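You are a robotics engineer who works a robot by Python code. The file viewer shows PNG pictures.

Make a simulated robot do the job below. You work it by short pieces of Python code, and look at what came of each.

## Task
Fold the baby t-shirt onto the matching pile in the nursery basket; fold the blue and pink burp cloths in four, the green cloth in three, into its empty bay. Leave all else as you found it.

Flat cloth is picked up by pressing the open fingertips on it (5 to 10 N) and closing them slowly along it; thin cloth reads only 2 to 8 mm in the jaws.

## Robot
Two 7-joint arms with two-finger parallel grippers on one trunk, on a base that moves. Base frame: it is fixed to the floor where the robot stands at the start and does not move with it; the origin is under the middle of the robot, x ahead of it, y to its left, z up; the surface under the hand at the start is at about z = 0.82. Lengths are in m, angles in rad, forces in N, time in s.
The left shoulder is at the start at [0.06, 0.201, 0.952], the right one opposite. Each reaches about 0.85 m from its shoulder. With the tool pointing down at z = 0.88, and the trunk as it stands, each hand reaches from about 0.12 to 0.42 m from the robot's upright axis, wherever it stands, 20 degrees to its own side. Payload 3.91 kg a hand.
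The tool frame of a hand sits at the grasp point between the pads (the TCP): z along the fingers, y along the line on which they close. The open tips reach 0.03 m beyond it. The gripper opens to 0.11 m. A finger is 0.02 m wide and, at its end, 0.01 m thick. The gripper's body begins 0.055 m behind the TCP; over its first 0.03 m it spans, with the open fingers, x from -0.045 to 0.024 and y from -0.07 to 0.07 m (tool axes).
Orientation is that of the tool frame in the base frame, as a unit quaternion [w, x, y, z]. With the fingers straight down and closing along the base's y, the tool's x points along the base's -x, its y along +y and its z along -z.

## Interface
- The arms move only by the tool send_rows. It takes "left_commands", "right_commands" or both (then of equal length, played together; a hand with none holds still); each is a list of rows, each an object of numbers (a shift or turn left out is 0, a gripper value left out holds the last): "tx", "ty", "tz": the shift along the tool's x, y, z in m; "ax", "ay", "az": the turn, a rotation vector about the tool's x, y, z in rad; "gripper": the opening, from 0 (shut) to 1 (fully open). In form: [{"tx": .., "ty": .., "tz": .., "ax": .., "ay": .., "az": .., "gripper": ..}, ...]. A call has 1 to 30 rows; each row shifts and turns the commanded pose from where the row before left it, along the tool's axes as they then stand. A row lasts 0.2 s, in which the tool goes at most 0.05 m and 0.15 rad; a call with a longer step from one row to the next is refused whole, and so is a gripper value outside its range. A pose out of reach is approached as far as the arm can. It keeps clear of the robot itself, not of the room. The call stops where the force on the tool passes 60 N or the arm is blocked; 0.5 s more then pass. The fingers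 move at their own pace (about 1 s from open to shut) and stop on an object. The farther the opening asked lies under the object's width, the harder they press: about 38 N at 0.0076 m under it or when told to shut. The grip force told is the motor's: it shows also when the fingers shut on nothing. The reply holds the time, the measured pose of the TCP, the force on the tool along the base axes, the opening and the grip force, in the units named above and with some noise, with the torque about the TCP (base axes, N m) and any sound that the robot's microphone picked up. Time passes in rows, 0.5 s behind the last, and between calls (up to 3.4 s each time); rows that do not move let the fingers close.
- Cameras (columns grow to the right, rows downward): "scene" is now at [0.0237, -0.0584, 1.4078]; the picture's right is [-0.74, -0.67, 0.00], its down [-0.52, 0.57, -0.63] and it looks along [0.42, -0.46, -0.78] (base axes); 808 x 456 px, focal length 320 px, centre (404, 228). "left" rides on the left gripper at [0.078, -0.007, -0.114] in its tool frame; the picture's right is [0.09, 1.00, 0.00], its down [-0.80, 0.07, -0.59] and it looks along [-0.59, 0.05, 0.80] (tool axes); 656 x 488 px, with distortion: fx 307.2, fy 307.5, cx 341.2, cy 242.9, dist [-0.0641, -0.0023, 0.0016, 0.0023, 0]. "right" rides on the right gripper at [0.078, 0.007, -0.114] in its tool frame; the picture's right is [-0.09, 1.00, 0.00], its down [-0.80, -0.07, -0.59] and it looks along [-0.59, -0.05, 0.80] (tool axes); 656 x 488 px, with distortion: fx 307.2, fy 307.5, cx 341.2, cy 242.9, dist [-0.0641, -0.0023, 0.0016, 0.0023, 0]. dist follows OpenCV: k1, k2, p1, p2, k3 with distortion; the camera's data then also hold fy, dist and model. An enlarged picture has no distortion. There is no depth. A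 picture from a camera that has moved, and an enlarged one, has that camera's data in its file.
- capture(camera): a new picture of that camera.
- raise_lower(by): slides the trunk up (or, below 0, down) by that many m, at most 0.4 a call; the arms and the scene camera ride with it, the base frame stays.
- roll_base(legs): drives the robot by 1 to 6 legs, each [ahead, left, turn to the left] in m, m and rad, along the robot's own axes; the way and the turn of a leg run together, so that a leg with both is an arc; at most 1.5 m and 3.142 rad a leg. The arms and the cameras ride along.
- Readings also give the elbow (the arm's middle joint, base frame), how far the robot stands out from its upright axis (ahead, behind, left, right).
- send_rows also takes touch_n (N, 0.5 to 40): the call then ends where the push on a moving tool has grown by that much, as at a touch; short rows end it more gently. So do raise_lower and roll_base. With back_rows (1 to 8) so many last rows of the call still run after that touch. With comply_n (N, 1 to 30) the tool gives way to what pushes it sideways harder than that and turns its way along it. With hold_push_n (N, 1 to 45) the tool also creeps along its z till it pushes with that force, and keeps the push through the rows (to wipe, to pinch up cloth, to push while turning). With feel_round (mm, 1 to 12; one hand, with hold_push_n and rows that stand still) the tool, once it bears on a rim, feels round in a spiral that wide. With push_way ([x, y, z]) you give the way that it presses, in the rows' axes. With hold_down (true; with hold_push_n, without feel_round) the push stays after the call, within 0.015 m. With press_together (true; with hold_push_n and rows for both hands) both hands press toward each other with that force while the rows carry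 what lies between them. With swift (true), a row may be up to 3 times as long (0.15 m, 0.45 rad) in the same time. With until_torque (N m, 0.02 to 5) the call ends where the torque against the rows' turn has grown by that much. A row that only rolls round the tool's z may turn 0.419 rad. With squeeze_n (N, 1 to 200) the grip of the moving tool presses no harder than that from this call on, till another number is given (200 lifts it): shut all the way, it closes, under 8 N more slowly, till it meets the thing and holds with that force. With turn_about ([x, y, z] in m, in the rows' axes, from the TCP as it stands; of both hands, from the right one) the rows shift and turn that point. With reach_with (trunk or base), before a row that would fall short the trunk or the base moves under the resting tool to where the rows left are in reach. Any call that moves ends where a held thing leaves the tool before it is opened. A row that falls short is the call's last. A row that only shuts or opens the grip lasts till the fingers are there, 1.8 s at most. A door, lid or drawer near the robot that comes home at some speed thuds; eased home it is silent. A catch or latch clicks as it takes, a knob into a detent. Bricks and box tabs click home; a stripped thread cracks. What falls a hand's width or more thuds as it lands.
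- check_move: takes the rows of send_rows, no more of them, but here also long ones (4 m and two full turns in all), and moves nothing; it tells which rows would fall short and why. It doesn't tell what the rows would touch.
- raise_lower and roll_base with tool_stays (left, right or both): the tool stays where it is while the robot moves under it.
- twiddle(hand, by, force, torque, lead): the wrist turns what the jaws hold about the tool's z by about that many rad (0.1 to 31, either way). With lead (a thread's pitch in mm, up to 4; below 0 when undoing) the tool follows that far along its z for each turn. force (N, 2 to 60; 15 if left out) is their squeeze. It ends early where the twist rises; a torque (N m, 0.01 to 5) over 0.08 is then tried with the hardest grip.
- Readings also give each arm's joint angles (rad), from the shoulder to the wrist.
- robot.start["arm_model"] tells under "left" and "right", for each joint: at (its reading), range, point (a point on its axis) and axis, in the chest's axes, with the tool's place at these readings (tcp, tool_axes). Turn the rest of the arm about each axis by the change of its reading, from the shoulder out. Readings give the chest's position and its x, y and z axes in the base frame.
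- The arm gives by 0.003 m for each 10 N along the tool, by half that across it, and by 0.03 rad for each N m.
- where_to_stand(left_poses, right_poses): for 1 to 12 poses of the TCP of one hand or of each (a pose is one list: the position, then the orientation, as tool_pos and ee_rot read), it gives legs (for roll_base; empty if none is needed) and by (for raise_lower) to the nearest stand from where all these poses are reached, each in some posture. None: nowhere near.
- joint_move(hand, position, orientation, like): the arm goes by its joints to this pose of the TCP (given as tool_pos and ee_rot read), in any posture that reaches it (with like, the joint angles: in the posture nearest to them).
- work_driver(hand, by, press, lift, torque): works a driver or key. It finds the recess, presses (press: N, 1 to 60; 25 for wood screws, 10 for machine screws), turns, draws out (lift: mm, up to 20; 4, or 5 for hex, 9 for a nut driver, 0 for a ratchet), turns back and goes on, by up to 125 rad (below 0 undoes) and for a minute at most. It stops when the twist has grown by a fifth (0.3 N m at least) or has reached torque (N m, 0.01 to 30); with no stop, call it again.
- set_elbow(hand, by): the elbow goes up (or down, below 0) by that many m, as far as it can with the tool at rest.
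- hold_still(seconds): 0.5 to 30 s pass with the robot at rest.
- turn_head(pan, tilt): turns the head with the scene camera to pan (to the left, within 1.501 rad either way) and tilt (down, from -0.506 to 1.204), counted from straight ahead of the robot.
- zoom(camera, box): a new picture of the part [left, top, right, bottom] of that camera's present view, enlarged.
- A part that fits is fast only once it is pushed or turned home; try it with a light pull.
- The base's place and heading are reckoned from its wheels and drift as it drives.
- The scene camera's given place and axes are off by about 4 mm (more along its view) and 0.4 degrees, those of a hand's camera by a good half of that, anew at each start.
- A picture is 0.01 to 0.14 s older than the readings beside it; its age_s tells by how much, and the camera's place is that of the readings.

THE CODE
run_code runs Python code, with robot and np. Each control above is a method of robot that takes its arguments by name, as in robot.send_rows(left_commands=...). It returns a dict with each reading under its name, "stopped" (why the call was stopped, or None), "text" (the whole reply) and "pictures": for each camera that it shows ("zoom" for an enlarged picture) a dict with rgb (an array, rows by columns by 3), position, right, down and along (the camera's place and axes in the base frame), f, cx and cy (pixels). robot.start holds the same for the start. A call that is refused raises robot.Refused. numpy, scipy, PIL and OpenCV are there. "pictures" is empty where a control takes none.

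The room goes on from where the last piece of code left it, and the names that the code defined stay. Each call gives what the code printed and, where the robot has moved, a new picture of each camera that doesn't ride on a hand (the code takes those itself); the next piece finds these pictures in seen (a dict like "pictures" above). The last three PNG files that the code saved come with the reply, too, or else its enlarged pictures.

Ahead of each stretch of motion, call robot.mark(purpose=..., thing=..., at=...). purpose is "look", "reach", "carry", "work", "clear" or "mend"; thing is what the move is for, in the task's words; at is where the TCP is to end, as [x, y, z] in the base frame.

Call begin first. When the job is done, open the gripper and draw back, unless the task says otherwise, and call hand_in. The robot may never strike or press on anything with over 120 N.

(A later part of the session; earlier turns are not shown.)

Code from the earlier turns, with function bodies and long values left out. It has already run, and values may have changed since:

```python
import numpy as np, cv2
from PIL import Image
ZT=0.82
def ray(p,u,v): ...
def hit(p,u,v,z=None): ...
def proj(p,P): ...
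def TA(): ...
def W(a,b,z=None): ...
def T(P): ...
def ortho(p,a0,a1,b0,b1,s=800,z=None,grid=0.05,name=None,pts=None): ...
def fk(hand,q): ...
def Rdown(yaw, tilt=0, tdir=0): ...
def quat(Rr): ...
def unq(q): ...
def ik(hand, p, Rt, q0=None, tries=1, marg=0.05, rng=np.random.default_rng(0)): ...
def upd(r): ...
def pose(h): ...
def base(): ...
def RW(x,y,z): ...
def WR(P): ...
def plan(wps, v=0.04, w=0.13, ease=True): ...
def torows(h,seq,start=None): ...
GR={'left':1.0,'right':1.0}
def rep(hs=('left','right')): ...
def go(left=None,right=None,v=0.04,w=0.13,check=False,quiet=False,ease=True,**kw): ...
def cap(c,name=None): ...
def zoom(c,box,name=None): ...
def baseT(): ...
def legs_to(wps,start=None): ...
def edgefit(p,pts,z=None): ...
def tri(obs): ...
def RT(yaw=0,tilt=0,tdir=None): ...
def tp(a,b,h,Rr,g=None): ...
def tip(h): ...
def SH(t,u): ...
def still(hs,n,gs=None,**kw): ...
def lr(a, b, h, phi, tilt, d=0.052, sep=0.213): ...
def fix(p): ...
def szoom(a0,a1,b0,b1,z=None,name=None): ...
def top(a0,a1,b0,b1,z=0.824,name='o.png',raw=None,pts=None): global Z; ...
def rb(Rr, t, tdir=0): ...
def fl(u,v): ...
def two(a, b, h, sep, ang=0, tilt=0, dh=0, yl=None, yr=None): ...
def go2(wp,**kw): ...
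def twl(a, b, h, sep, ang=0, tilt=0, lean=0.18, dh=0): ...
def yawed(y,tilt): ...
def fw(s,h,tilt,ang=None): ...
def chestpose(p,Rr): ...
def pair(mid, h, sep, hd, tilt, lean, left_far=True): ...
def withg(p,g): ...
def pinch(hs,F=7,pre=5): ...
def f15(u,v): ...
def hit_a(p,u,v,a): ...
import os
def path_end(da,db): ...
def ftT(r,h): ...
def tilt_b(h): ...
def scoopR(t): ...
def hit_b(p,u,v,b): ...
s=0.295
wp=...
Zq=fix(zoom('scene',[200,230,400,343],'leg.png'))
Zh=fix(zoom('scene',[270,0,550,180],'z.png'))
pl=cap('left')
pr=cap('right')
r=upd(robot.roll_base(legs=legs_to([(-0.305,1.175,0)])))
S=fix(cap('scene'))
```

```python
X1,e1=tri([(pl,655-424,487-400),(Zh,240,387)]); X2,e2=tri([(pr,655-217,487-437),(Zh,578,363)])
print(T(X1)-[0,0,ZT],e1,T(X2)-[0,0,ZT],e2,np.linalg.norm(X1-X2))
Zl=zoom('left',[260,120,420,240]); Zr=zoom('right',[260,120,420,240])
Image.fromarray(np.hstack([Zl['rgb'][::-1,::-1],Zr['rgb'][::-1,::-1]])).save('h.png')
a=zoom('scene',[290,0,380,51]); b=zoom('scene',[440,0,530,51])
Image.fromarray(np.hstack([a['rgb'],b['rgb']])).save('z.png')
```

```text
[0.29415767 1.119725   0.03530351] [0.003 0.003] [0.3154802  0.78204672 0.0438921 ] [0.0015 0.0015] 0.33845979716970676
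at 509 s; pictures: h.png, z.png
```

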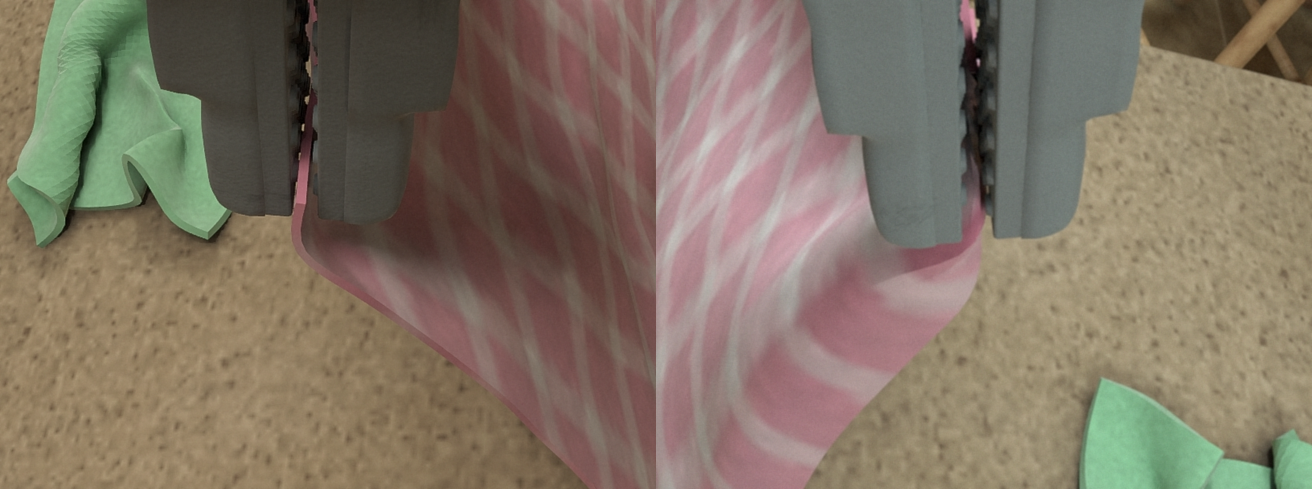

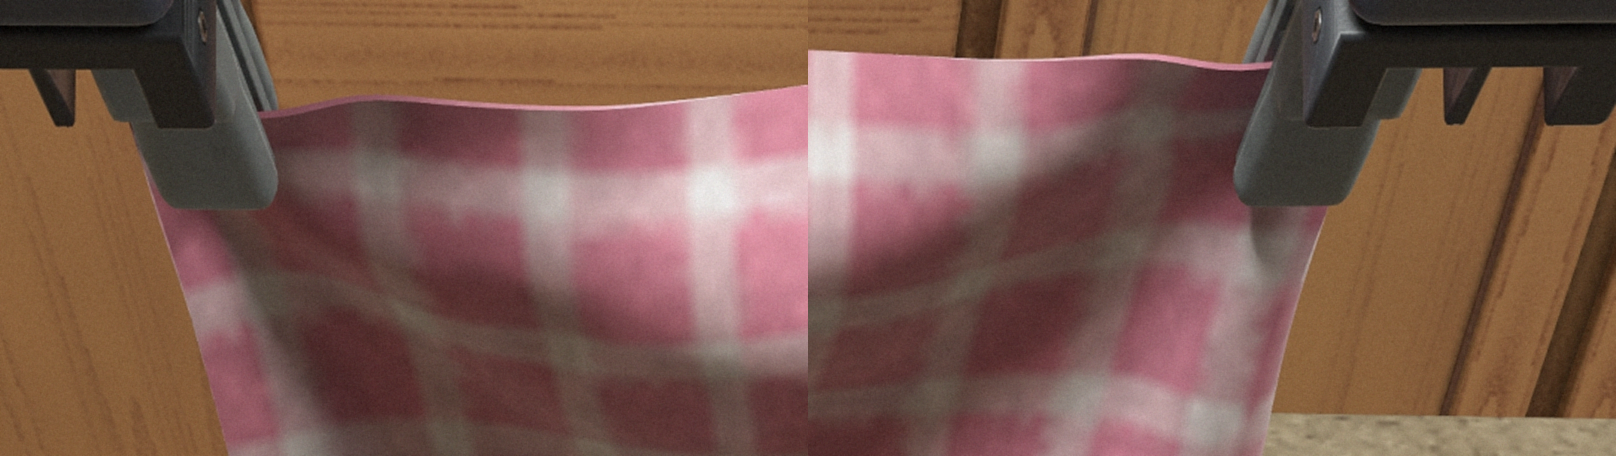

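```python
s=0.300; bc=1.186
wp=[two(0.305,bc-0.004,0.335,s,-0.03,tilt=0.42,dh=0.012),two(0.27,bc-0.003,0.295,s,-0.025,tilt=0.35,dh=0.011),two(0.18,bc-0.001,0.230,s,-0.01,tilt=0.2,dh=0.008),two(0.07,bc+0.002,0.148,s,0.0,tilt=0,dh=0.006),two(-0.015,bc+0.004,0.102,s,0.003,tilt=-0.15,dh=0.004)]
robot.mark(purpose='work',thing='pink burp cloth',at=list(wp[-1][0][0]))
go2(wp,v=0.03)
top(-0.05,0.36,0.95,1.45,0.822,'t.png')
pl=cap('left'); pr=cap('right')
ortho(pl,0.05,0.32,1.22,1.42,s=2200,z=0.821,grid=0.02,name='l.png'); ortho(pr,0.05,0.32,0.95,1.15,s=2200,z=0.821,grid=0.02,name='r.png')
Image.fromarray(np.hstack([np.array(Image.open('l.png'))[:590,:438],np.array(Image.open('r.png'))[:590,:438]])).save('lr.png'); os.remove('l.png'); os.remove('r.png')
```

```text
check 16 every row is in reach
left T [-0.0113  1.3393  0.9537] F [0.1 1.2 0.3] w 0.0018 gf 33.2 elb [0.14 0.3  1.37] q [-0.14  0.24  0.12  2.25 -0.41  0.93 -0.98]
right T [-0.0099  1.0393  0.9494] F [-0.4 -0.1  0.1] w 0.0023 gf 38.0 elb [ 0.2  -0.36  1.32] q [ 0.42  0.46  0.9   2.23 -0.68  1.06 -0.59]
 err left [0.8 0.1 0. ] 0.004 rows 16
 err right [ 0.4  0.6 -0.3] 0.006 rows 16
["left joints allow a turn about the tool's z of: [2.094, -4.189]", "right joints allow a turn about the tool's z of: [4.014, -2.967]"]
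at 513 s; pictures: scene, t.png, lr.png
```

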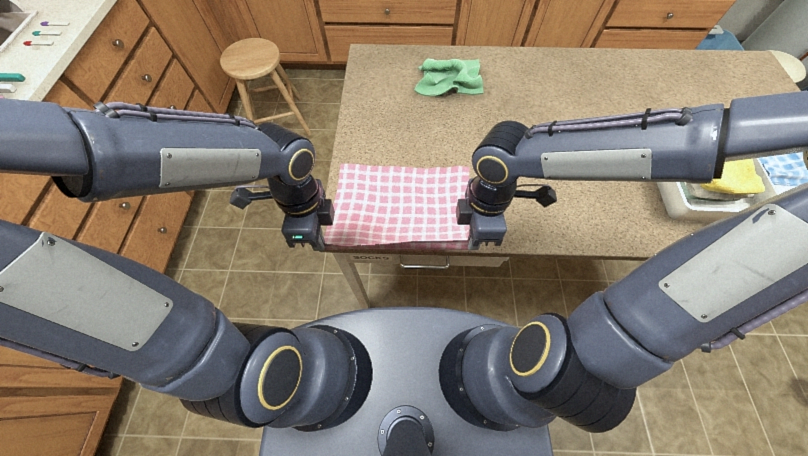

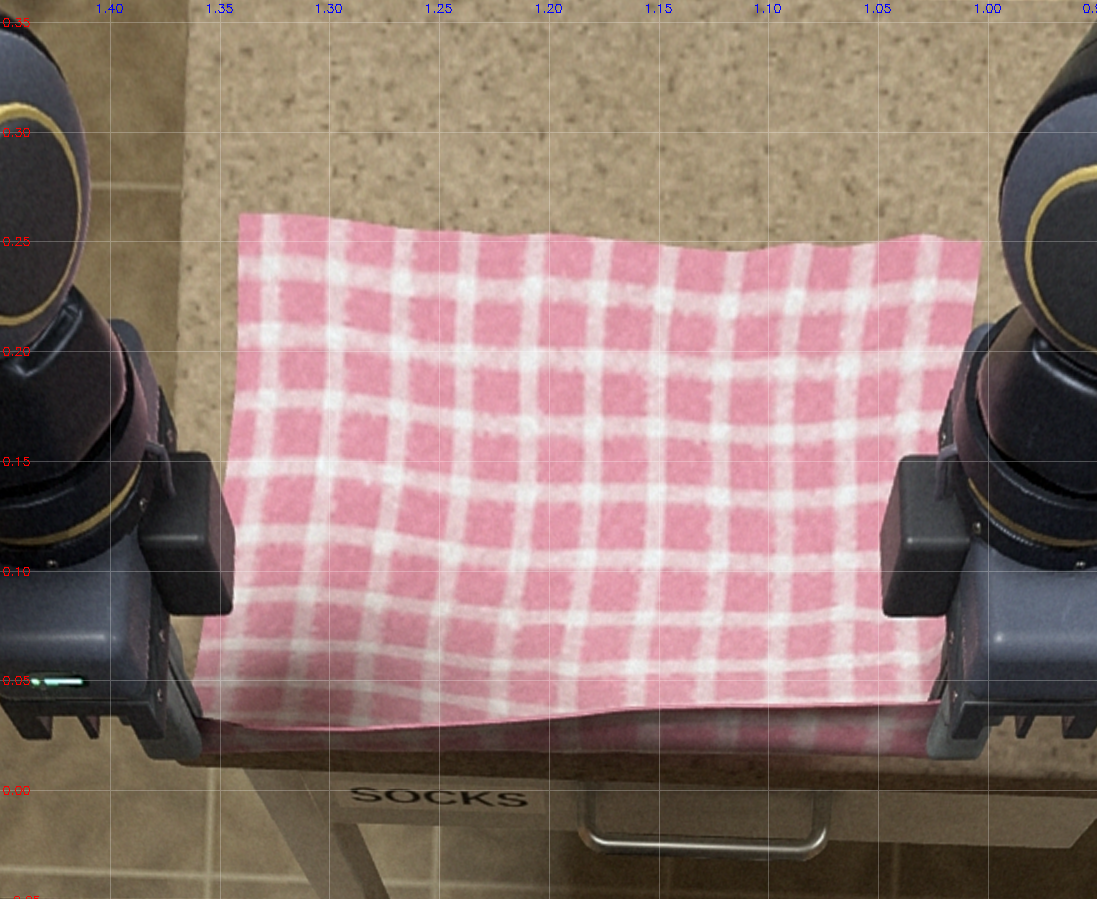

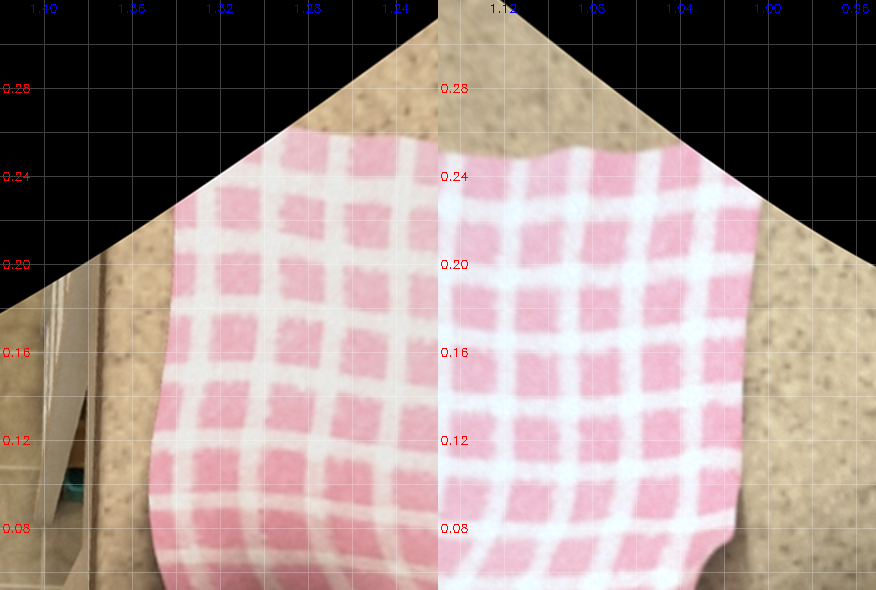

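```python
s=0.302; af=0.235; bc=1.176; an=-0.066
def tw(da,db,h,t,an_=an): return two(af+da,bc+db,h,s,an_,tilt=t,yl=-0.035,yr=-0.035)
wp=[tw(-0.172,0.008,0.120,-0.2,-0.03),tw(-0.082,0.004,0.090,-0.3,-0.05),tw(-0.027,0.001,0.044,-0.42),tw(0,0,0.015,-0.5)]
robot.mark(purpose='work',thing='pink burp cloth',at=list(wp[-1][0][0]))
go2(wp,v=0.025)
top(0.03,0.35,0.95,1.42,0.825,'t.png')
Zl=zoom('left',[140,40,540,330]); Zr=zoom('right',[140,40,540,330])
Image.fromarray(np.hstack([Zl['rgb'][::-1,::-1],Zr['rgb'][::-1,::-1]])).save('h.png')
```

```text
check 14 every row is in reach
left T [0.2593 1.327  0.8604] F [-0.3  1.5  0.6] w 0.0018 gf 33.3 elb [0.38 0.23 1.16] q [-0.03  1.25  0.09  0.79 -0.34  1.66 -1.36]
right T [0.239  1.0261 0.8607] F [-0.1 -0.4 -0.1] w 0.0023 gf 38.3 elb [ 0.38 -0.29  1.14] q [ 0.17  1.26  0.61  0.92 -0.77  1.71 -1.07]
 err left [-0.3 -0.2 -0.9] 0.004 rows 14
 err right [-0.3 -0.8 -0.6] 0.003 rows 14
["left joints allow a turn about the tool's z of: [1.745, -4.712]", "right joints allow a turn about the tool's z of: [4.538, -1.92]"]
at 516 s; pictures: scene, t.png, h.png
```

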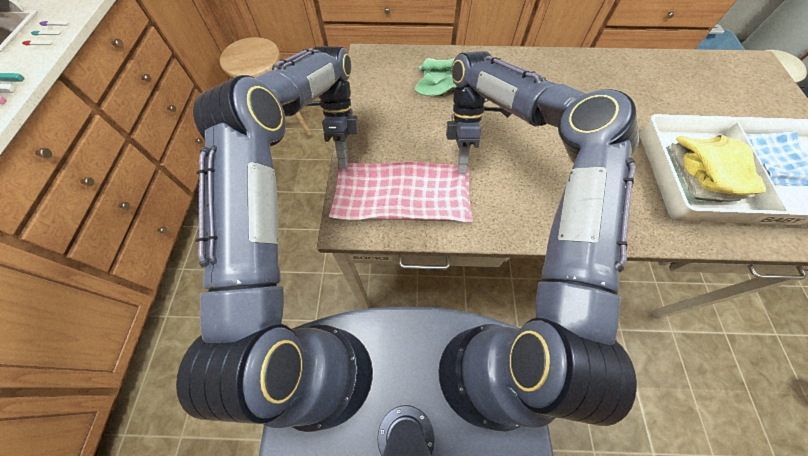

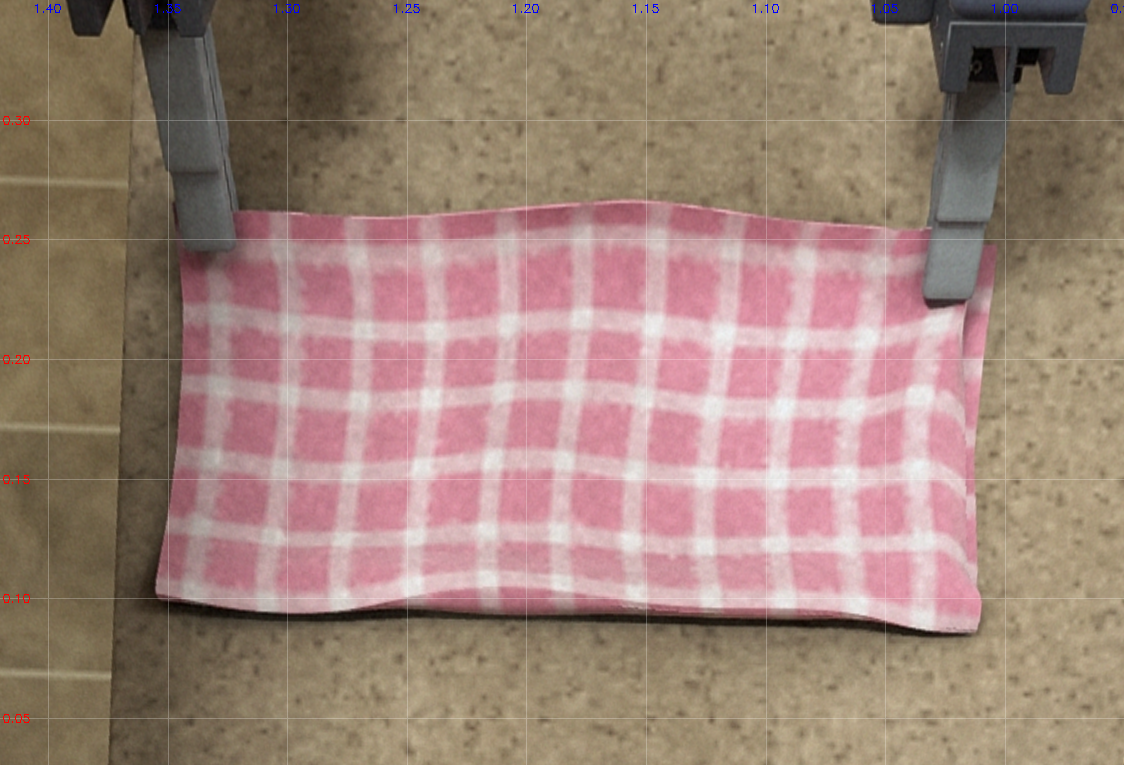

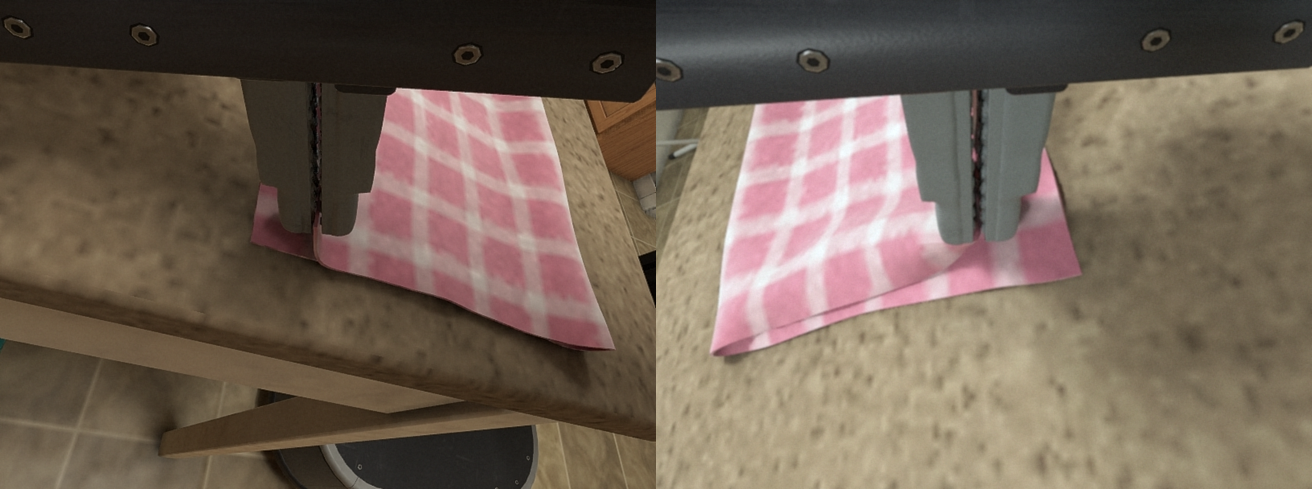

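```python
robot.mark(purpose='clear',thing='pink burp cloth',at=list(tw(0.05,0,0.08,-0.3)[0][0]))
still(['left','right'],2,gs=[0.1,0.17])
wp=[withg(tw(0.022,0,0.0145,-0.5),0.17),withg(tw(0.042,0,0.0145,-0.5),0.17),withg(tw(0.05,0,0.075,-0.3),0.3)]
go2(wp,v=0.018,quiet=True)
top(0.03,0.35,0.95,1.42,0.825,'t.png')
pl=cap('left'); ortho(pl,0.07,0.31,1.24,1.42,s=3400,z=0.822,grid=0.02,name='l.png')
def sideL(t): return rb(RT(-np.pi),t,-np.pi/2)
RrM=rb(RT(0.0),0.02,-np.pi/2)
L=[tp(0.28,1.40,0.08,rb(RT(-2.3),0.4,-np.pi/2),0.4),tp(0.245,1.44,0.04,sideL(1.1),0.4),tp(0.235,1.44,0.01,sideL(1.2),0.4),tp(0.225,1.385,0.0,sideL(1.2),0.4)]
R=[tp(0.2,1.15,0.08,RT(0.8),0.35),tp(0.12,1.335,0.04,RrM,0.35),tp(0.12,1.335,0.0,RrM,0.35),tp(0.095,1.39,0.01,RrM,0.35)]
go(L,R,check=True)
```

```text
check 7 every row is in reach
check 19 left hand would fall short: row 17 (row 17: joint 6, 7 at its end (1 is at the shoulder); short by 0.012 m and 0.035 rad; another posture of the arm reaches the last pose; with reach_with the robot looks for a place from which the rows are in reach)
at 519 s; pictures: scene, t.png, l.png
```

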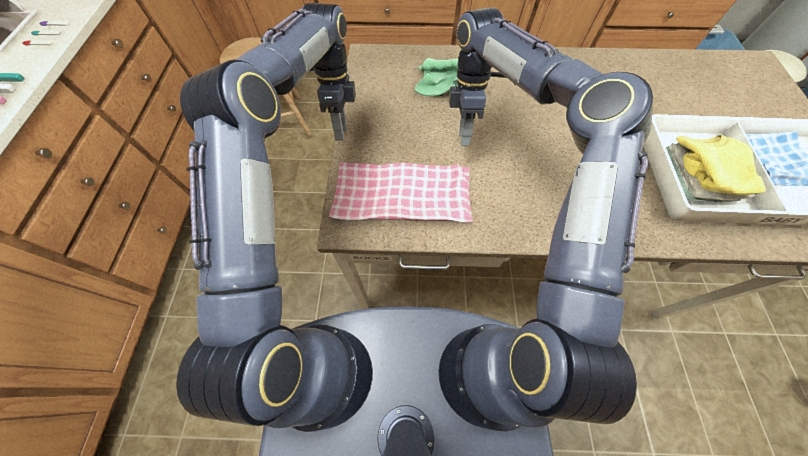

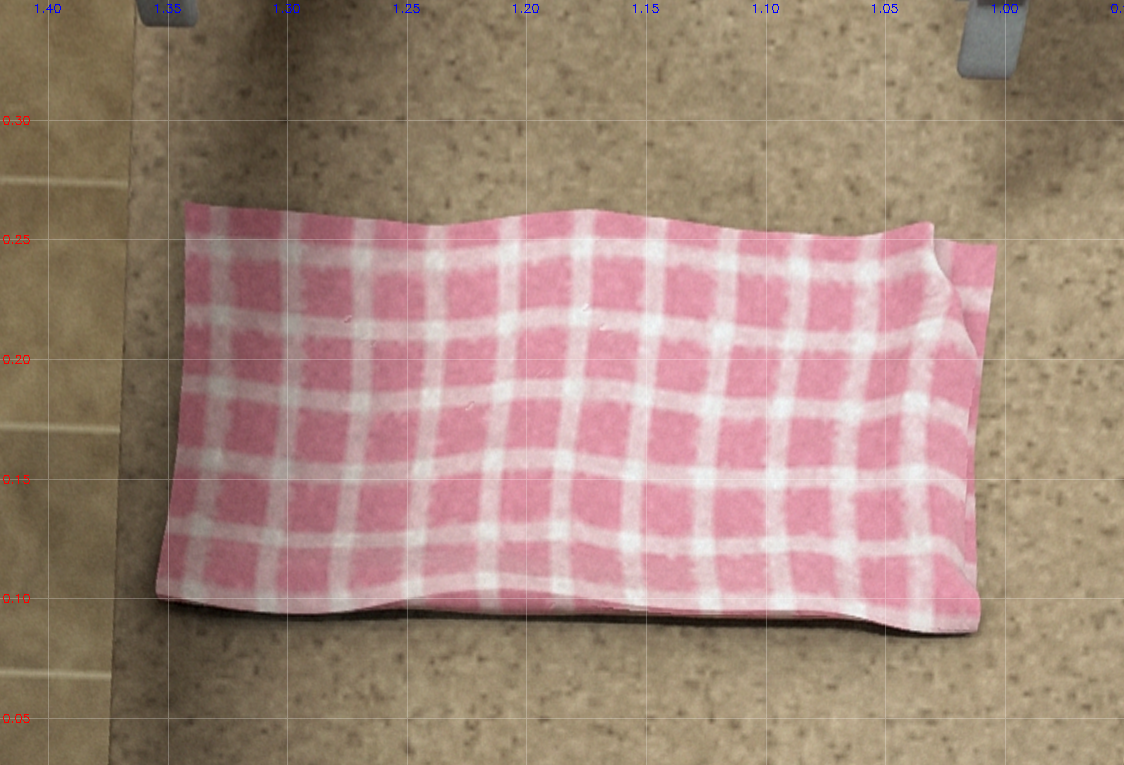

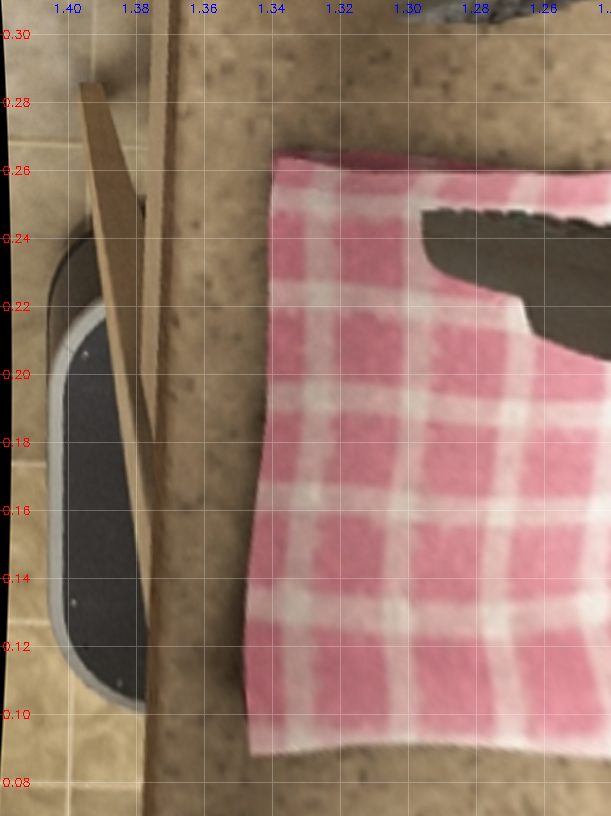

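```python
for t in (0.9,1.0,1.1):
    L=[tp(0.28,1.40,0.08,rb(RT(-2.3),0.4,-np.pi/2),0.4),tp(0.245,1.44,0.04,sideL(t),0.4),tp(0.235,1.43,0.01,sideL(t),0.4),tp(0.225,1.385,0.0,sideL(t),0.4)]
    print(t); go(L,R,check=True)
for h in ('left','right'): print([np.round(j['range'],2).tolist() for j in robot.start['arm_model'][h]['joints']] if 'joints' in robot.start['arm_model'][h] else robot.start['arm_model'][h].keys())
```

```text
0.9
check 18 every row is in reach
1.0
check 19 every row is in reach
1.1
check 19 every row is in reach
dict_keys(['at', 'range', 'point', 'axis', 'slides', 'tcp', 'tool_axes'])
dict_keys(['at', 'range', 'point', 'axis', 'slides', 'tcp', 'tool_axes'])
at 519 s; pictures: scene
```

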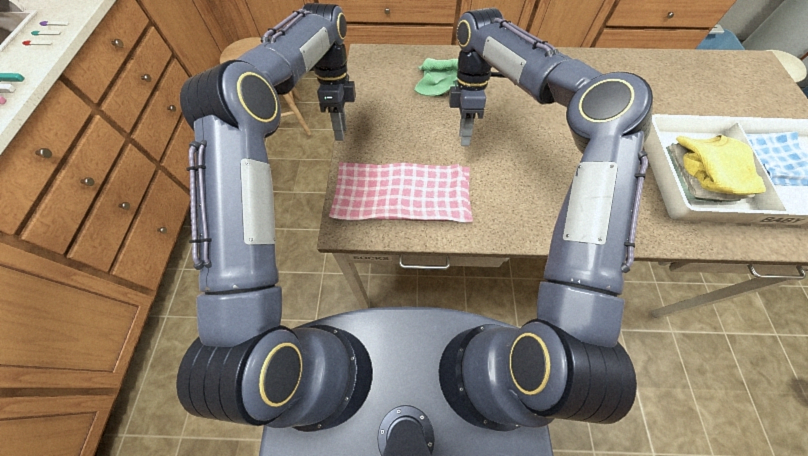

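```python
RlS=rb(RT(-np.pi-0.02),1.1,-np.pi/2-0.02); RrM=rb(RT(-0.04),0.03,-np.pi/2)
L=[tp(0.28,1.40,0.08,rb(RT(-2.3),0.4,-np.pi/2),0.4),tp(0.245,1.435,0.04,RlS,0.4)]
R=[tp(0.2,1.17,0.08,RT(0.8),0.35),tp(0.114,1.334,0.035,RrM,0.35)]
robot.mark(purpose='reach',thing='pink burp cloth',at=list(R[-1][0]))
go2(list(zip(L,R)),v=0.04)
pr=cap('right'); ortho(pr,0.06,0.19,1.28,1.40,s=5000,z=0.823,grid=0.02,name='r.png')
Zl=zoom('left',[140,40,540,330]); Zr=zoom('right',[140,40,540,330])
Image.fromarray(np.hstack([Zl['rgb'][::-1,::-1],Zr['rgb'][::-1,::-1]])).save('h.png')
```

```text
check 17 every row is in reach
left T [0.2453 1.4618 0.8734] F [-2.2  4.9  3.4] w 0.0449 gf 0.0 elb [0.25 0.43 0.89] q [ 0.96  1.8   2.06  1.03 -1.26  1.82 -3.  ]
right T [0.1147 1.3354 0.8844] F [-0.1  0.1  0.3] w 0.0374 gf 0.1 elb [ 0.32 -0.09  1.24] q [-0.57  1.17  0.38  1.32 -0.71  1.1   1.27]
 err left [ 0.1 -0.3 -0.2] 0.005 rows 17
 err right [-0.8  0.3 -0.6] 0.005 rows 17
["left joints allow a turn about the tool's z of: [0.0, -6.283]", "right joints allow a turn about the tool's z of: [2.618, -4.538]"]
at 524 s; pictures: scene, r.png, h.png
```

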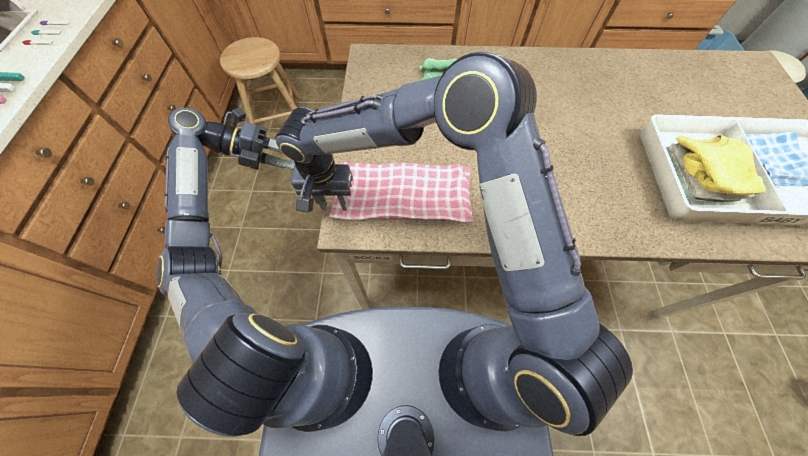

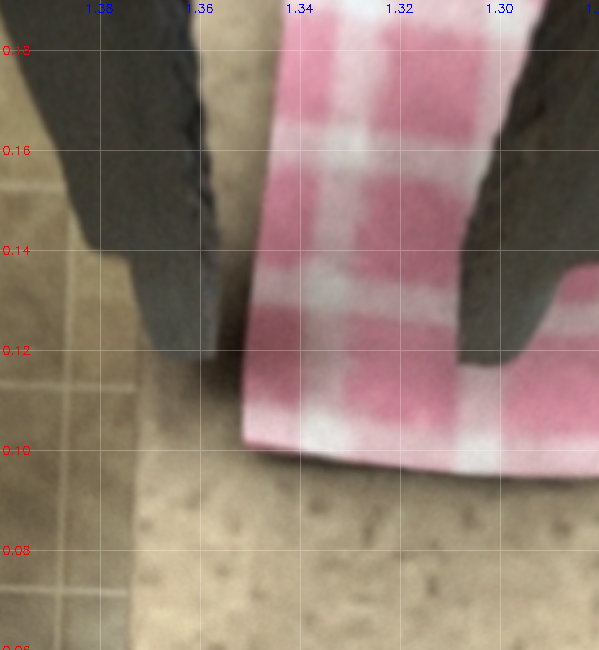

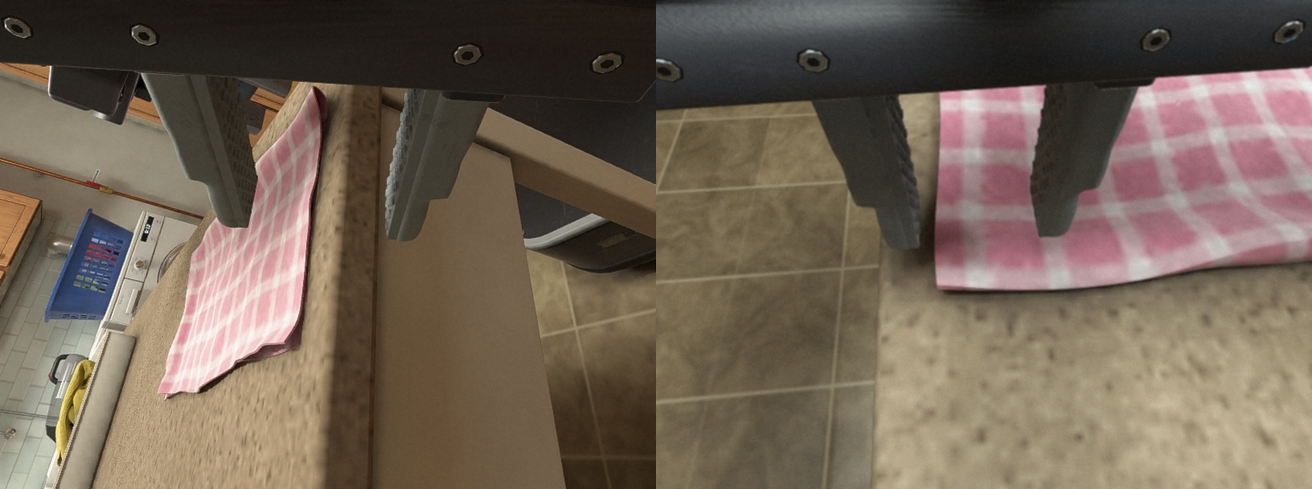

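```python
robot.mark(purpose='work',thing='pink burp cloth',at=list(tp(0.095,1.39,0.007,RrM)[0]))
go(right=[tp(0.1155,1.3335,0.008,RrM,0.35)],v=0.02,quiet=True)
pinch(['right'],7,5)
go(right=[tp(0.114,1.336,0.007,RrM,0),tp(0.092,1.385,0.007,RrM,0)],v=0.015); rep(['left'])
pl=cap('left'); pr=cap('right')
Zl=zoom('left',[140,40,540,330]); Zr=zoom('right',[140,40,540,330])
Image.fromarray(np.hstack([Zl['rgb'][::-1,::-1],Zr['rgb'][::-1,::-1]])).save('h.png')
top(0.03,0.35,0.98,1.45,0.823,'t.png')
```

```text
right tip [0.1151 1.333  0.002 ] w 0.0081 gf 4.8 F [2.3, -0.9, 7.2]
right T [0.0921 1.3863 0.8551] F [0.1 0.4 0.4] w 0.0031 gf 29.3 elb [ 0.31 -0.04  1.21] q [-0.67  1.3   0.36  1.2  -0.69  1.09  1.32]
 err right [-0.3 -0.1 -1.9] 0.003 rows 5
["right joints allow a turn about the tool's z of: [2.443, -4.538]"]
left T [0.2462 1.4617 0.8735] F [-2.   4.9  3.1] w 0.0449 gf 0.0 elb [0.25 0.43 0.9 ] q [ 0.96  1.8   2.06  1.02 -1.26  1.82 -3.  ]
at 535 s; pictures: scene, h.png, t.png
```

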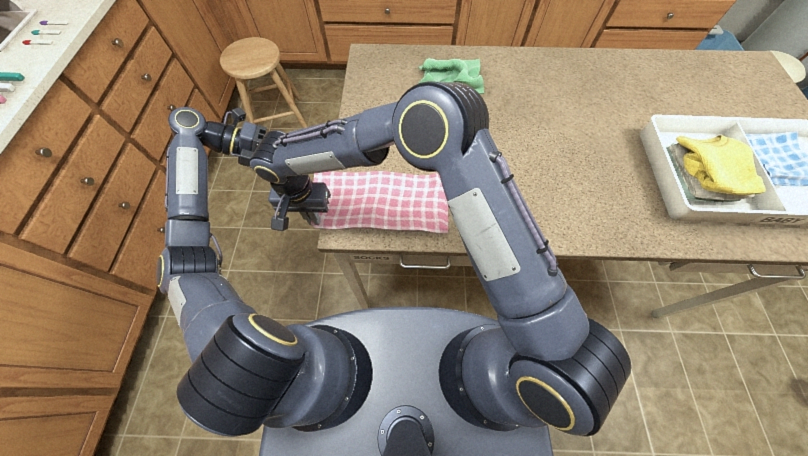

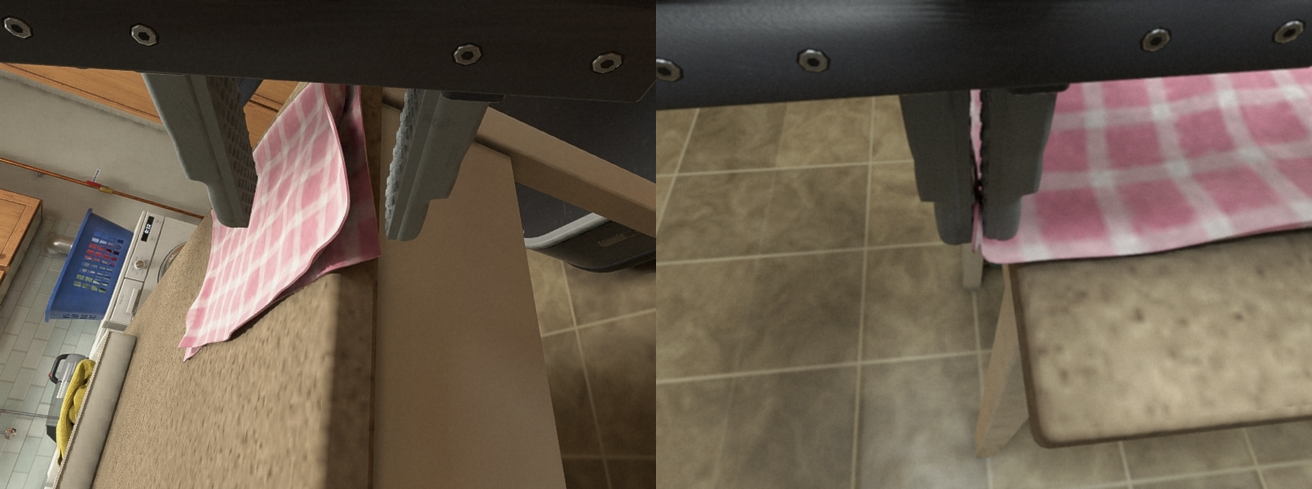

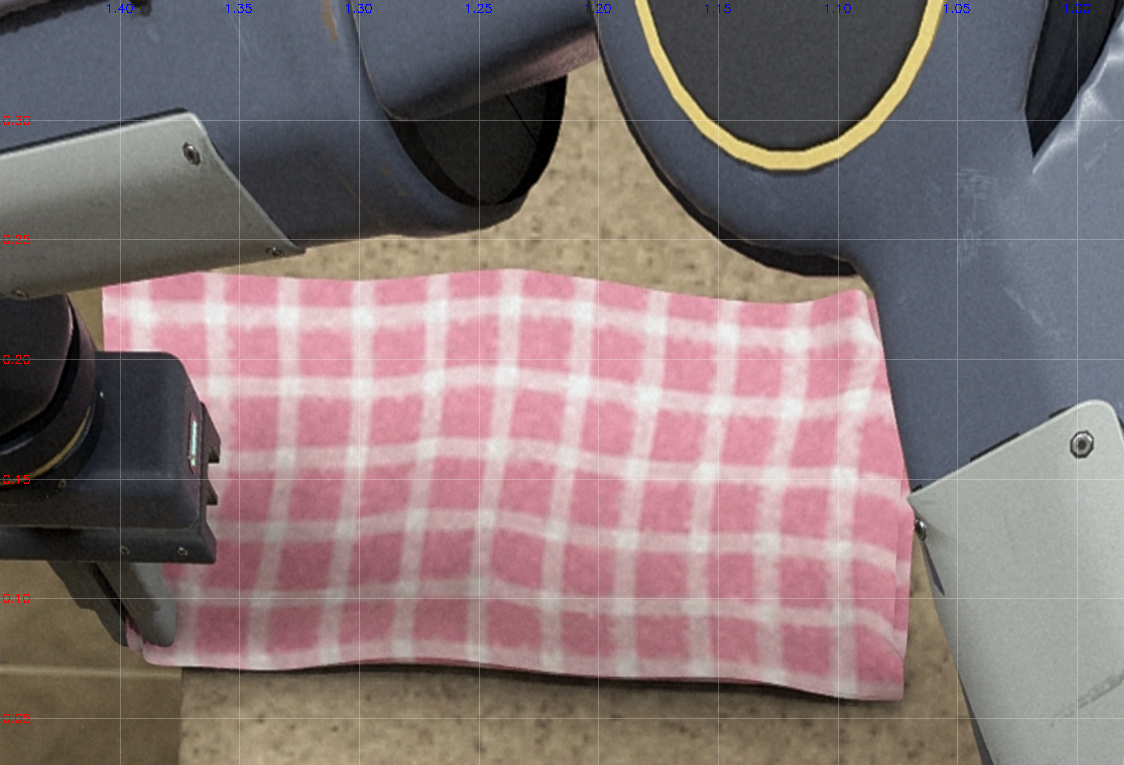

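```python
Zs=szoom(0.17,0.27,1.34,1.44,0.82,'z.png')
Z2=zoom('left',[270,130,400,300]); Image.fromarray(Z2['rgb'][::-1,::-1]).save('l.png'); print(Z2['rgb'].shape)
for b in (1.39,1.40):
    print(b,[hit_b(Zl,655-u,487-v,b).round(3)[[0,2]].tolist() for u,v in [(378,257),(371,200),(364,140),(320,258),(349,210),(340,140),(330,100)]])
```

```text
(489, 656, 3)
1.39 [[0.233, -0.013], [0.203, -0.009], [0.167, -0.004], [0.241, 0.017], [0.213, 0.003], [0.173, 0.011], [0.148, 0.019]]
1.4 [[0.238, -0.007], [0.21, -0.003], [0.176, 0.002], [0.246, 0.021], [0.219, 0.009], [0.182, 0.016], [0.158, 0.023]]
at 535 s; pictures: z.png, l.png
```

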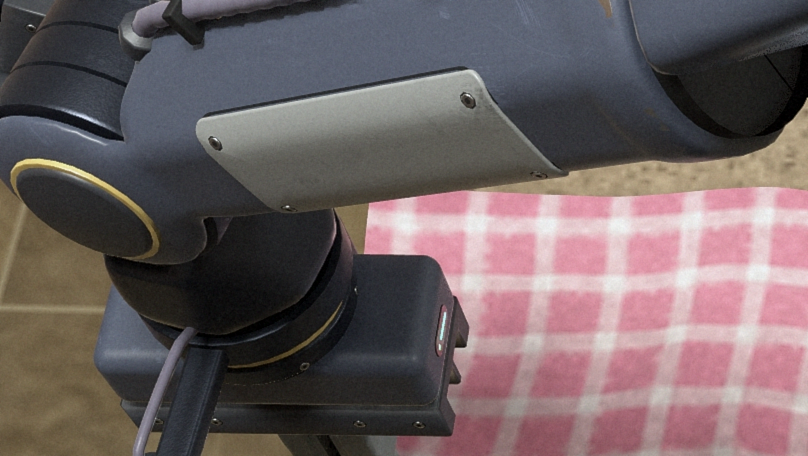

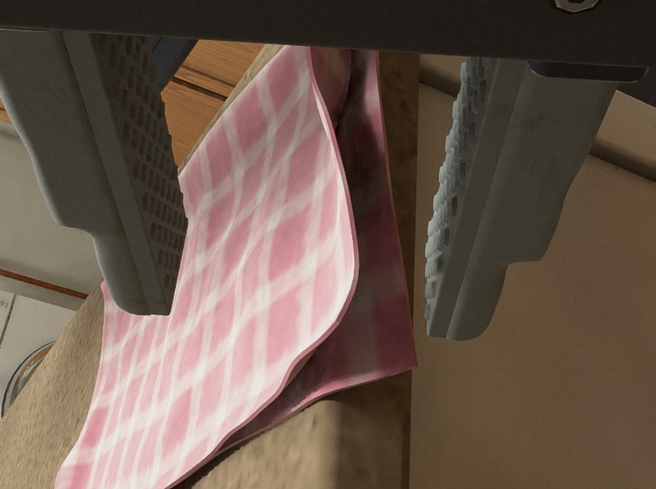

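```python
L=[tp(0.224,1.425,0.022,RlS,0.55),tp(0.222,1.378,0.001,RlS,0.55)]
robot.mark(purpose='reach',thing='pink burp cloth',at=list(L[-1][0]))
r=go(left=L,v=0.015,check=True)
if 'every row' in r['text']: go(left=L,v=0.015)
Zl=zoom('left',[190,60,490,290]); Image.fromarray(Zl['rgb'][::-1,::-1]).save('l.png'); print(tip('left'))
```

```text
check 7 every row is in reach
left T [0.2219 1.405  0.8336] F [-2.3  4.6  3.5] w 0.0608 gf 0.0 elb [0.22 0.43 0.88] q [ 1.06  1.85  1.82  1.24 -1.17  1.6  -2.97]
 err left [ 0.2 -0.7 -1. ] 0.005 rows 7
["left joints allow a turn about the tool's z of: [0.0, -6.283]"]
[2.21256564e-01 1.37819770e+00 8.65156742e-05]
at 537 s; pictures: scene, l.png
```

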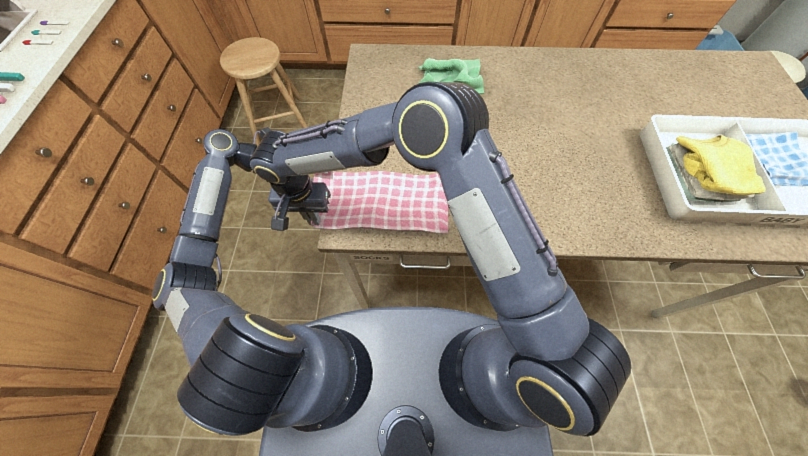

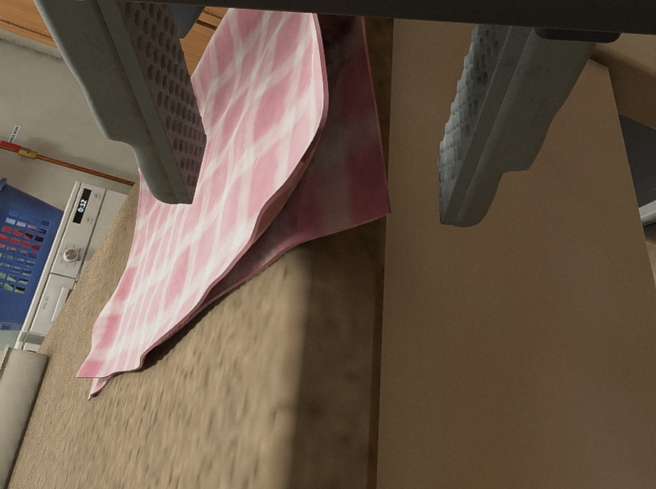

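```python
X,e=tri([(Z2,655-416,488-366),(Zl,655-390,487-213)]); p,Rq=pose('left'); loc=Rq.inv().apply(X-p)
print(T(X)-[0,0,ZT],e,'in tool',loc.round(4))
robot.mark(purpose='work',thing='pink burp cloth',at=list(p))
if loc[2]<0.018:
    still(['left'],5,gs=[0.4,0.25,0.1,0,0]); rep()
Zl=zoom('left',[190,60,490,290]); Image.fromarray(Zl['rgb'][::-1,::-1]).save('l.png')
```

```text
[ 0.2277506   1.38514459 -0.01777268] [0.0003 0.0003] in tool [ 0.0063 -0.0191  0.0317]
at 537 s; pictures: l.png
```

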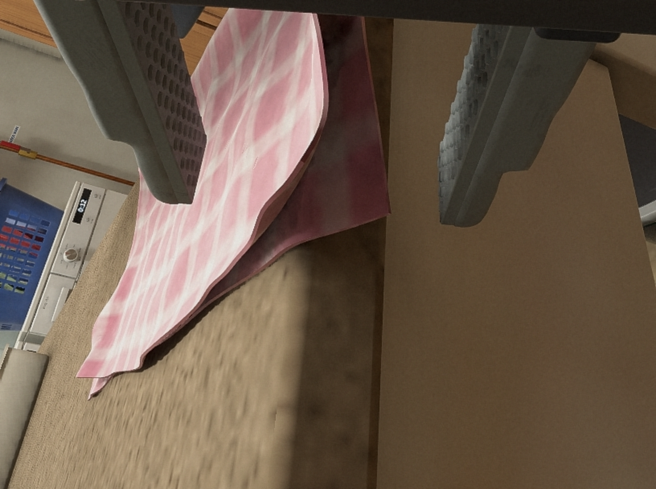

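```python
def edge3d(pA,ptsA,pB,ptsB):
    # for each point of curve A, the best match on polyline B
    ptsB=np.array(ptsB,float); out=[]
    dense=np.vstack([np.linspace(ptsB[i],ptsB[i+1],60) for i in range(len(ptsB)-1)])
    for u,v in ptsA:
        best=min(((tri([(pA,u,v),(pB,q[0],q[1])])) for q in dense),key=lambda x:np.linalg.norm(np.cross(x[0]-np.array(pA['position']),ray(pA,u,v)/np.linalg.norm(ray(pA,u,v)))))
        out.append(((T(best[0])-[0,0,ZT]).round(4).tolist(),best[1][0]))
    return out
f1=lambda L:[(655-u,487-v) for u,v in L]; f2=lambda L:[(655-u,488-v) for u,v in L]
for x in edge3d(Zl,f1([(390,213),(382,150),(372,80),(362,17)]),Z2,f2([(416,366),(404,270),(392,185),(379,55)])): print('lower',x)
for x in edge3d(Zl,f1([(322,130),(327,95),(322,50),(317,15)]),Z2,f2([(340,318),(357,270),(350,200),(330,130),(309,50)])): print('top',x)
for x in edge3d(Zl,f1([(340,228),(300,242),(262,268)]),Z2,f2([(416,366),(370,381),(325,393),(290,418),(240,445)])): print('lower far edge',x)
print(T(np.array(Zl['position'])),T(np.array(Z2['position'])))
pl=cap('left'); print([T(hit(Zl,655-u,487-v,0.8205)).round(4) for u,v in [(303,260),(297,380),(290,480)]])
```

```text
lower ([0.2044, 1.3469, -0.0415], np.float64(0.0))
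lower ([0.1905, 1.3598, -0.0302], np.float64(0.0))
lower ([0.1838, 1.3819, -0.0131], np.float64(0.0))
lower ([0.1911, 1.4097, 0.0059], np.float64(0.0))
top ([0.2125, 1.3886, 0.0045], np.float64(0.0))
top ([0.1986, 1.3856, 0.0027], np.float64(0.0))
top ([0.1919, 1.3943, 0.0092], np.float64(0.0))
top ([0.0972, 1.3165, -0.0192], np.float64(0.0))
lower far edge ([0.2348, 1.3834, -0.0051], np.float64(0.0))
lower far edge ([0.2309, 1.3623, -0.0038], np.float64(0.0))
lower far edge ([0.2369, 1.353, 0.0026], np.float64(0.0))
[0.30219007 1.50851508 0.8773    ] [0.32642024 1.56526813 0.9176    ]
[array([0.2418, 1.3757, 0.8205]), array([0.2697, 1.3792, 0.8205]), array([0.2879, 1.3805, 0.8205])]
at 537 s; pictures: none, as the robot has not moved
```

```python
robot.mark(purpose='work',thing='pink burp cloth',at=list(tp(0.220,1.377,0.002,RlS)[0]))
go(left=[tp(0.220,1.378,0.021,RlS,0.55)],v=0.01,quiet=True)
Za=zoom('left',[190,60,490,290])
p,Rq=pose('left'); d=Rq.inv().apply(tp(0.220,1.377,0.002,RlS)[0]-tp(0.220,1.378,0.021,RlS)[0])
gs=[0.46,0.37,0.28,0.19,0.10,0,0,0]; fr=[0,1,1,1,1,1,1,0]
r=upd(robot.send_rows(left_commands=[{'tx':float(d[0]*f/6),'ty':float(d[1]*f/6),'tz':float(d[2]*f/6),'gripper':g} for f,g in zip(fr,gs)])); GR['left']=0
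print(r['stopped'],tip('left')); rep()
Zl=zoom('left',[190,60,490,290]); Image.fromarray(np.hstack([Za['rgb'][::-1,::-1],Zl['rgb'][::-1,::-1]])).save('l.png')
```

```text
None [0.21999437 1.37738042 0.0052372 ]
left T [0.2203 1.4042 0.8386] F [-2.4  4.5 11. ] w 0.0026 gf 38.3 elb [0.22 0.44 0.87] q [ 1.06  1.85  1.83  1.26 -1.17  1.6  -2.96]
right T [0.0919 1.3863 0.8549] F [0.  0.4 0.4] w 0.0031 gf 28.4 elb [ 0.31 -0.04  1.21] q [-0.67  1.3   0.36  1.2  -0.69  1.09  1.32]
at 541 s; pictures: scene, l.png
```

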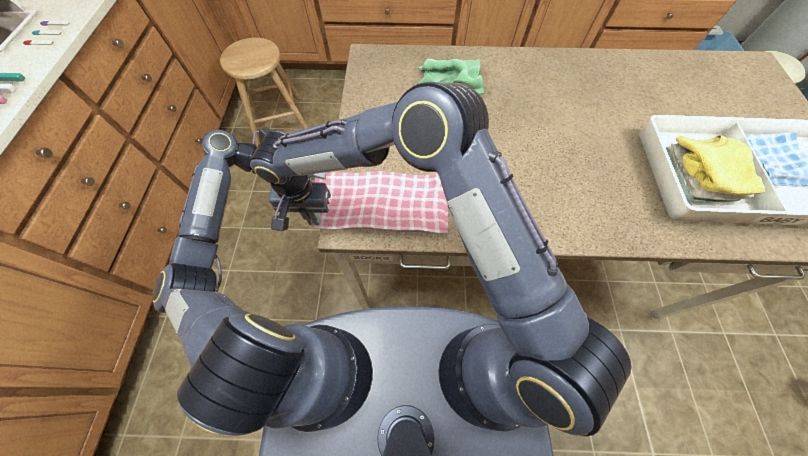

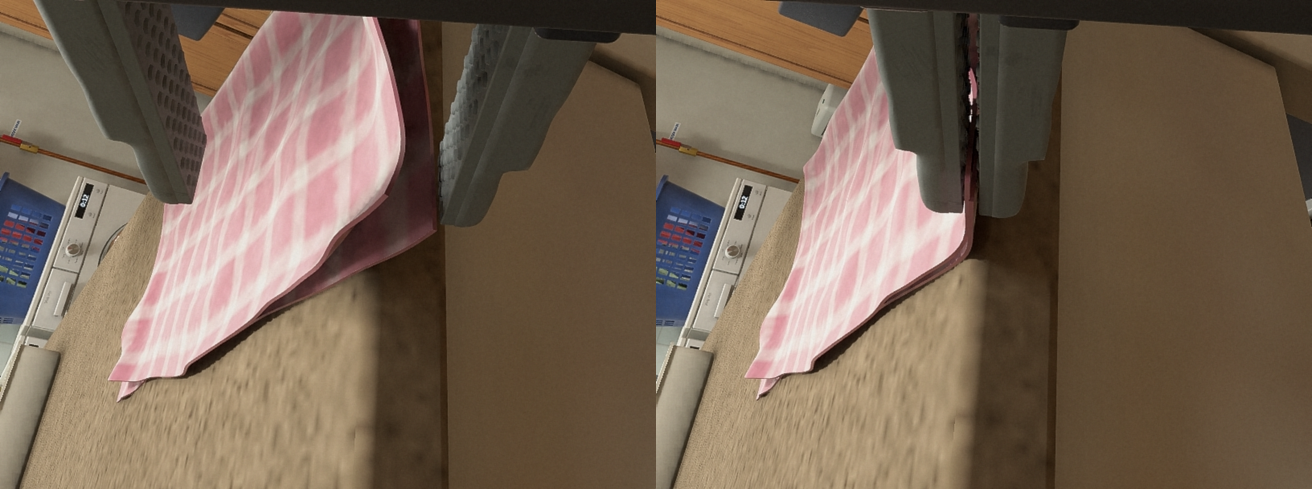

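```python
def sl(t): return rb(RT(-np.pi-0.02),t,-np.pi/2-0.02)
L=[tp(0.22,1.378,0.03,sl(1.0),0),tp(0.22,1.36,0.08,sl(0.55),0)]
R=[tp(0.093,1.378,0.028,RrM,0),tp(0.093,1.352,0.07,rb(RT(-0.02,0.1),0.1,-np.pi/2),0)]
robot.mark(purpose='carry',thing='pink burp cloth',at=list(L[-1][0]))
go2(list(zip(L,R)),v=0.025)
Zl=zoom('left',[160,40,520,310]); Zr=zoom('right',[160,40,520,310])
Image.fromarray(np.hstack([Zl['rgb'][::-1,::-1],Zr['rgb'][::-1,::-1]])).save('h.png')
```

```text
check 6 every row is in reach
left T [0.221  1.3742 0.9226] F [-1.1  2.3  1.5] w 0.0026 gf 37.8 elb [0.27 0.45 0.99] q [ 0.89  1.51  1.74  1.49 -1.36  1.64 -2.52]
right T [0.0906 1.3549 0.9192] F [-0.4  0.5  0.2] w 0.0031 gf 28.7 elb [ 0.29 -0.07  1.26] q [-0.71  1.12  0.34  1.33 -0.73  1.17  1.34]
 err left [ 0.8  1.4 -3. ] 0.013 rows 6
 err right [-0.2  0.5 -0.5] 0.009 rows 6
["left joints allow a turn about the tool's z of: [0.349, -6.283]", "right joints allow a turn about the tool's z of: [2.618, -4.538]"]
at 542 s; pictures: scene, h.png
```

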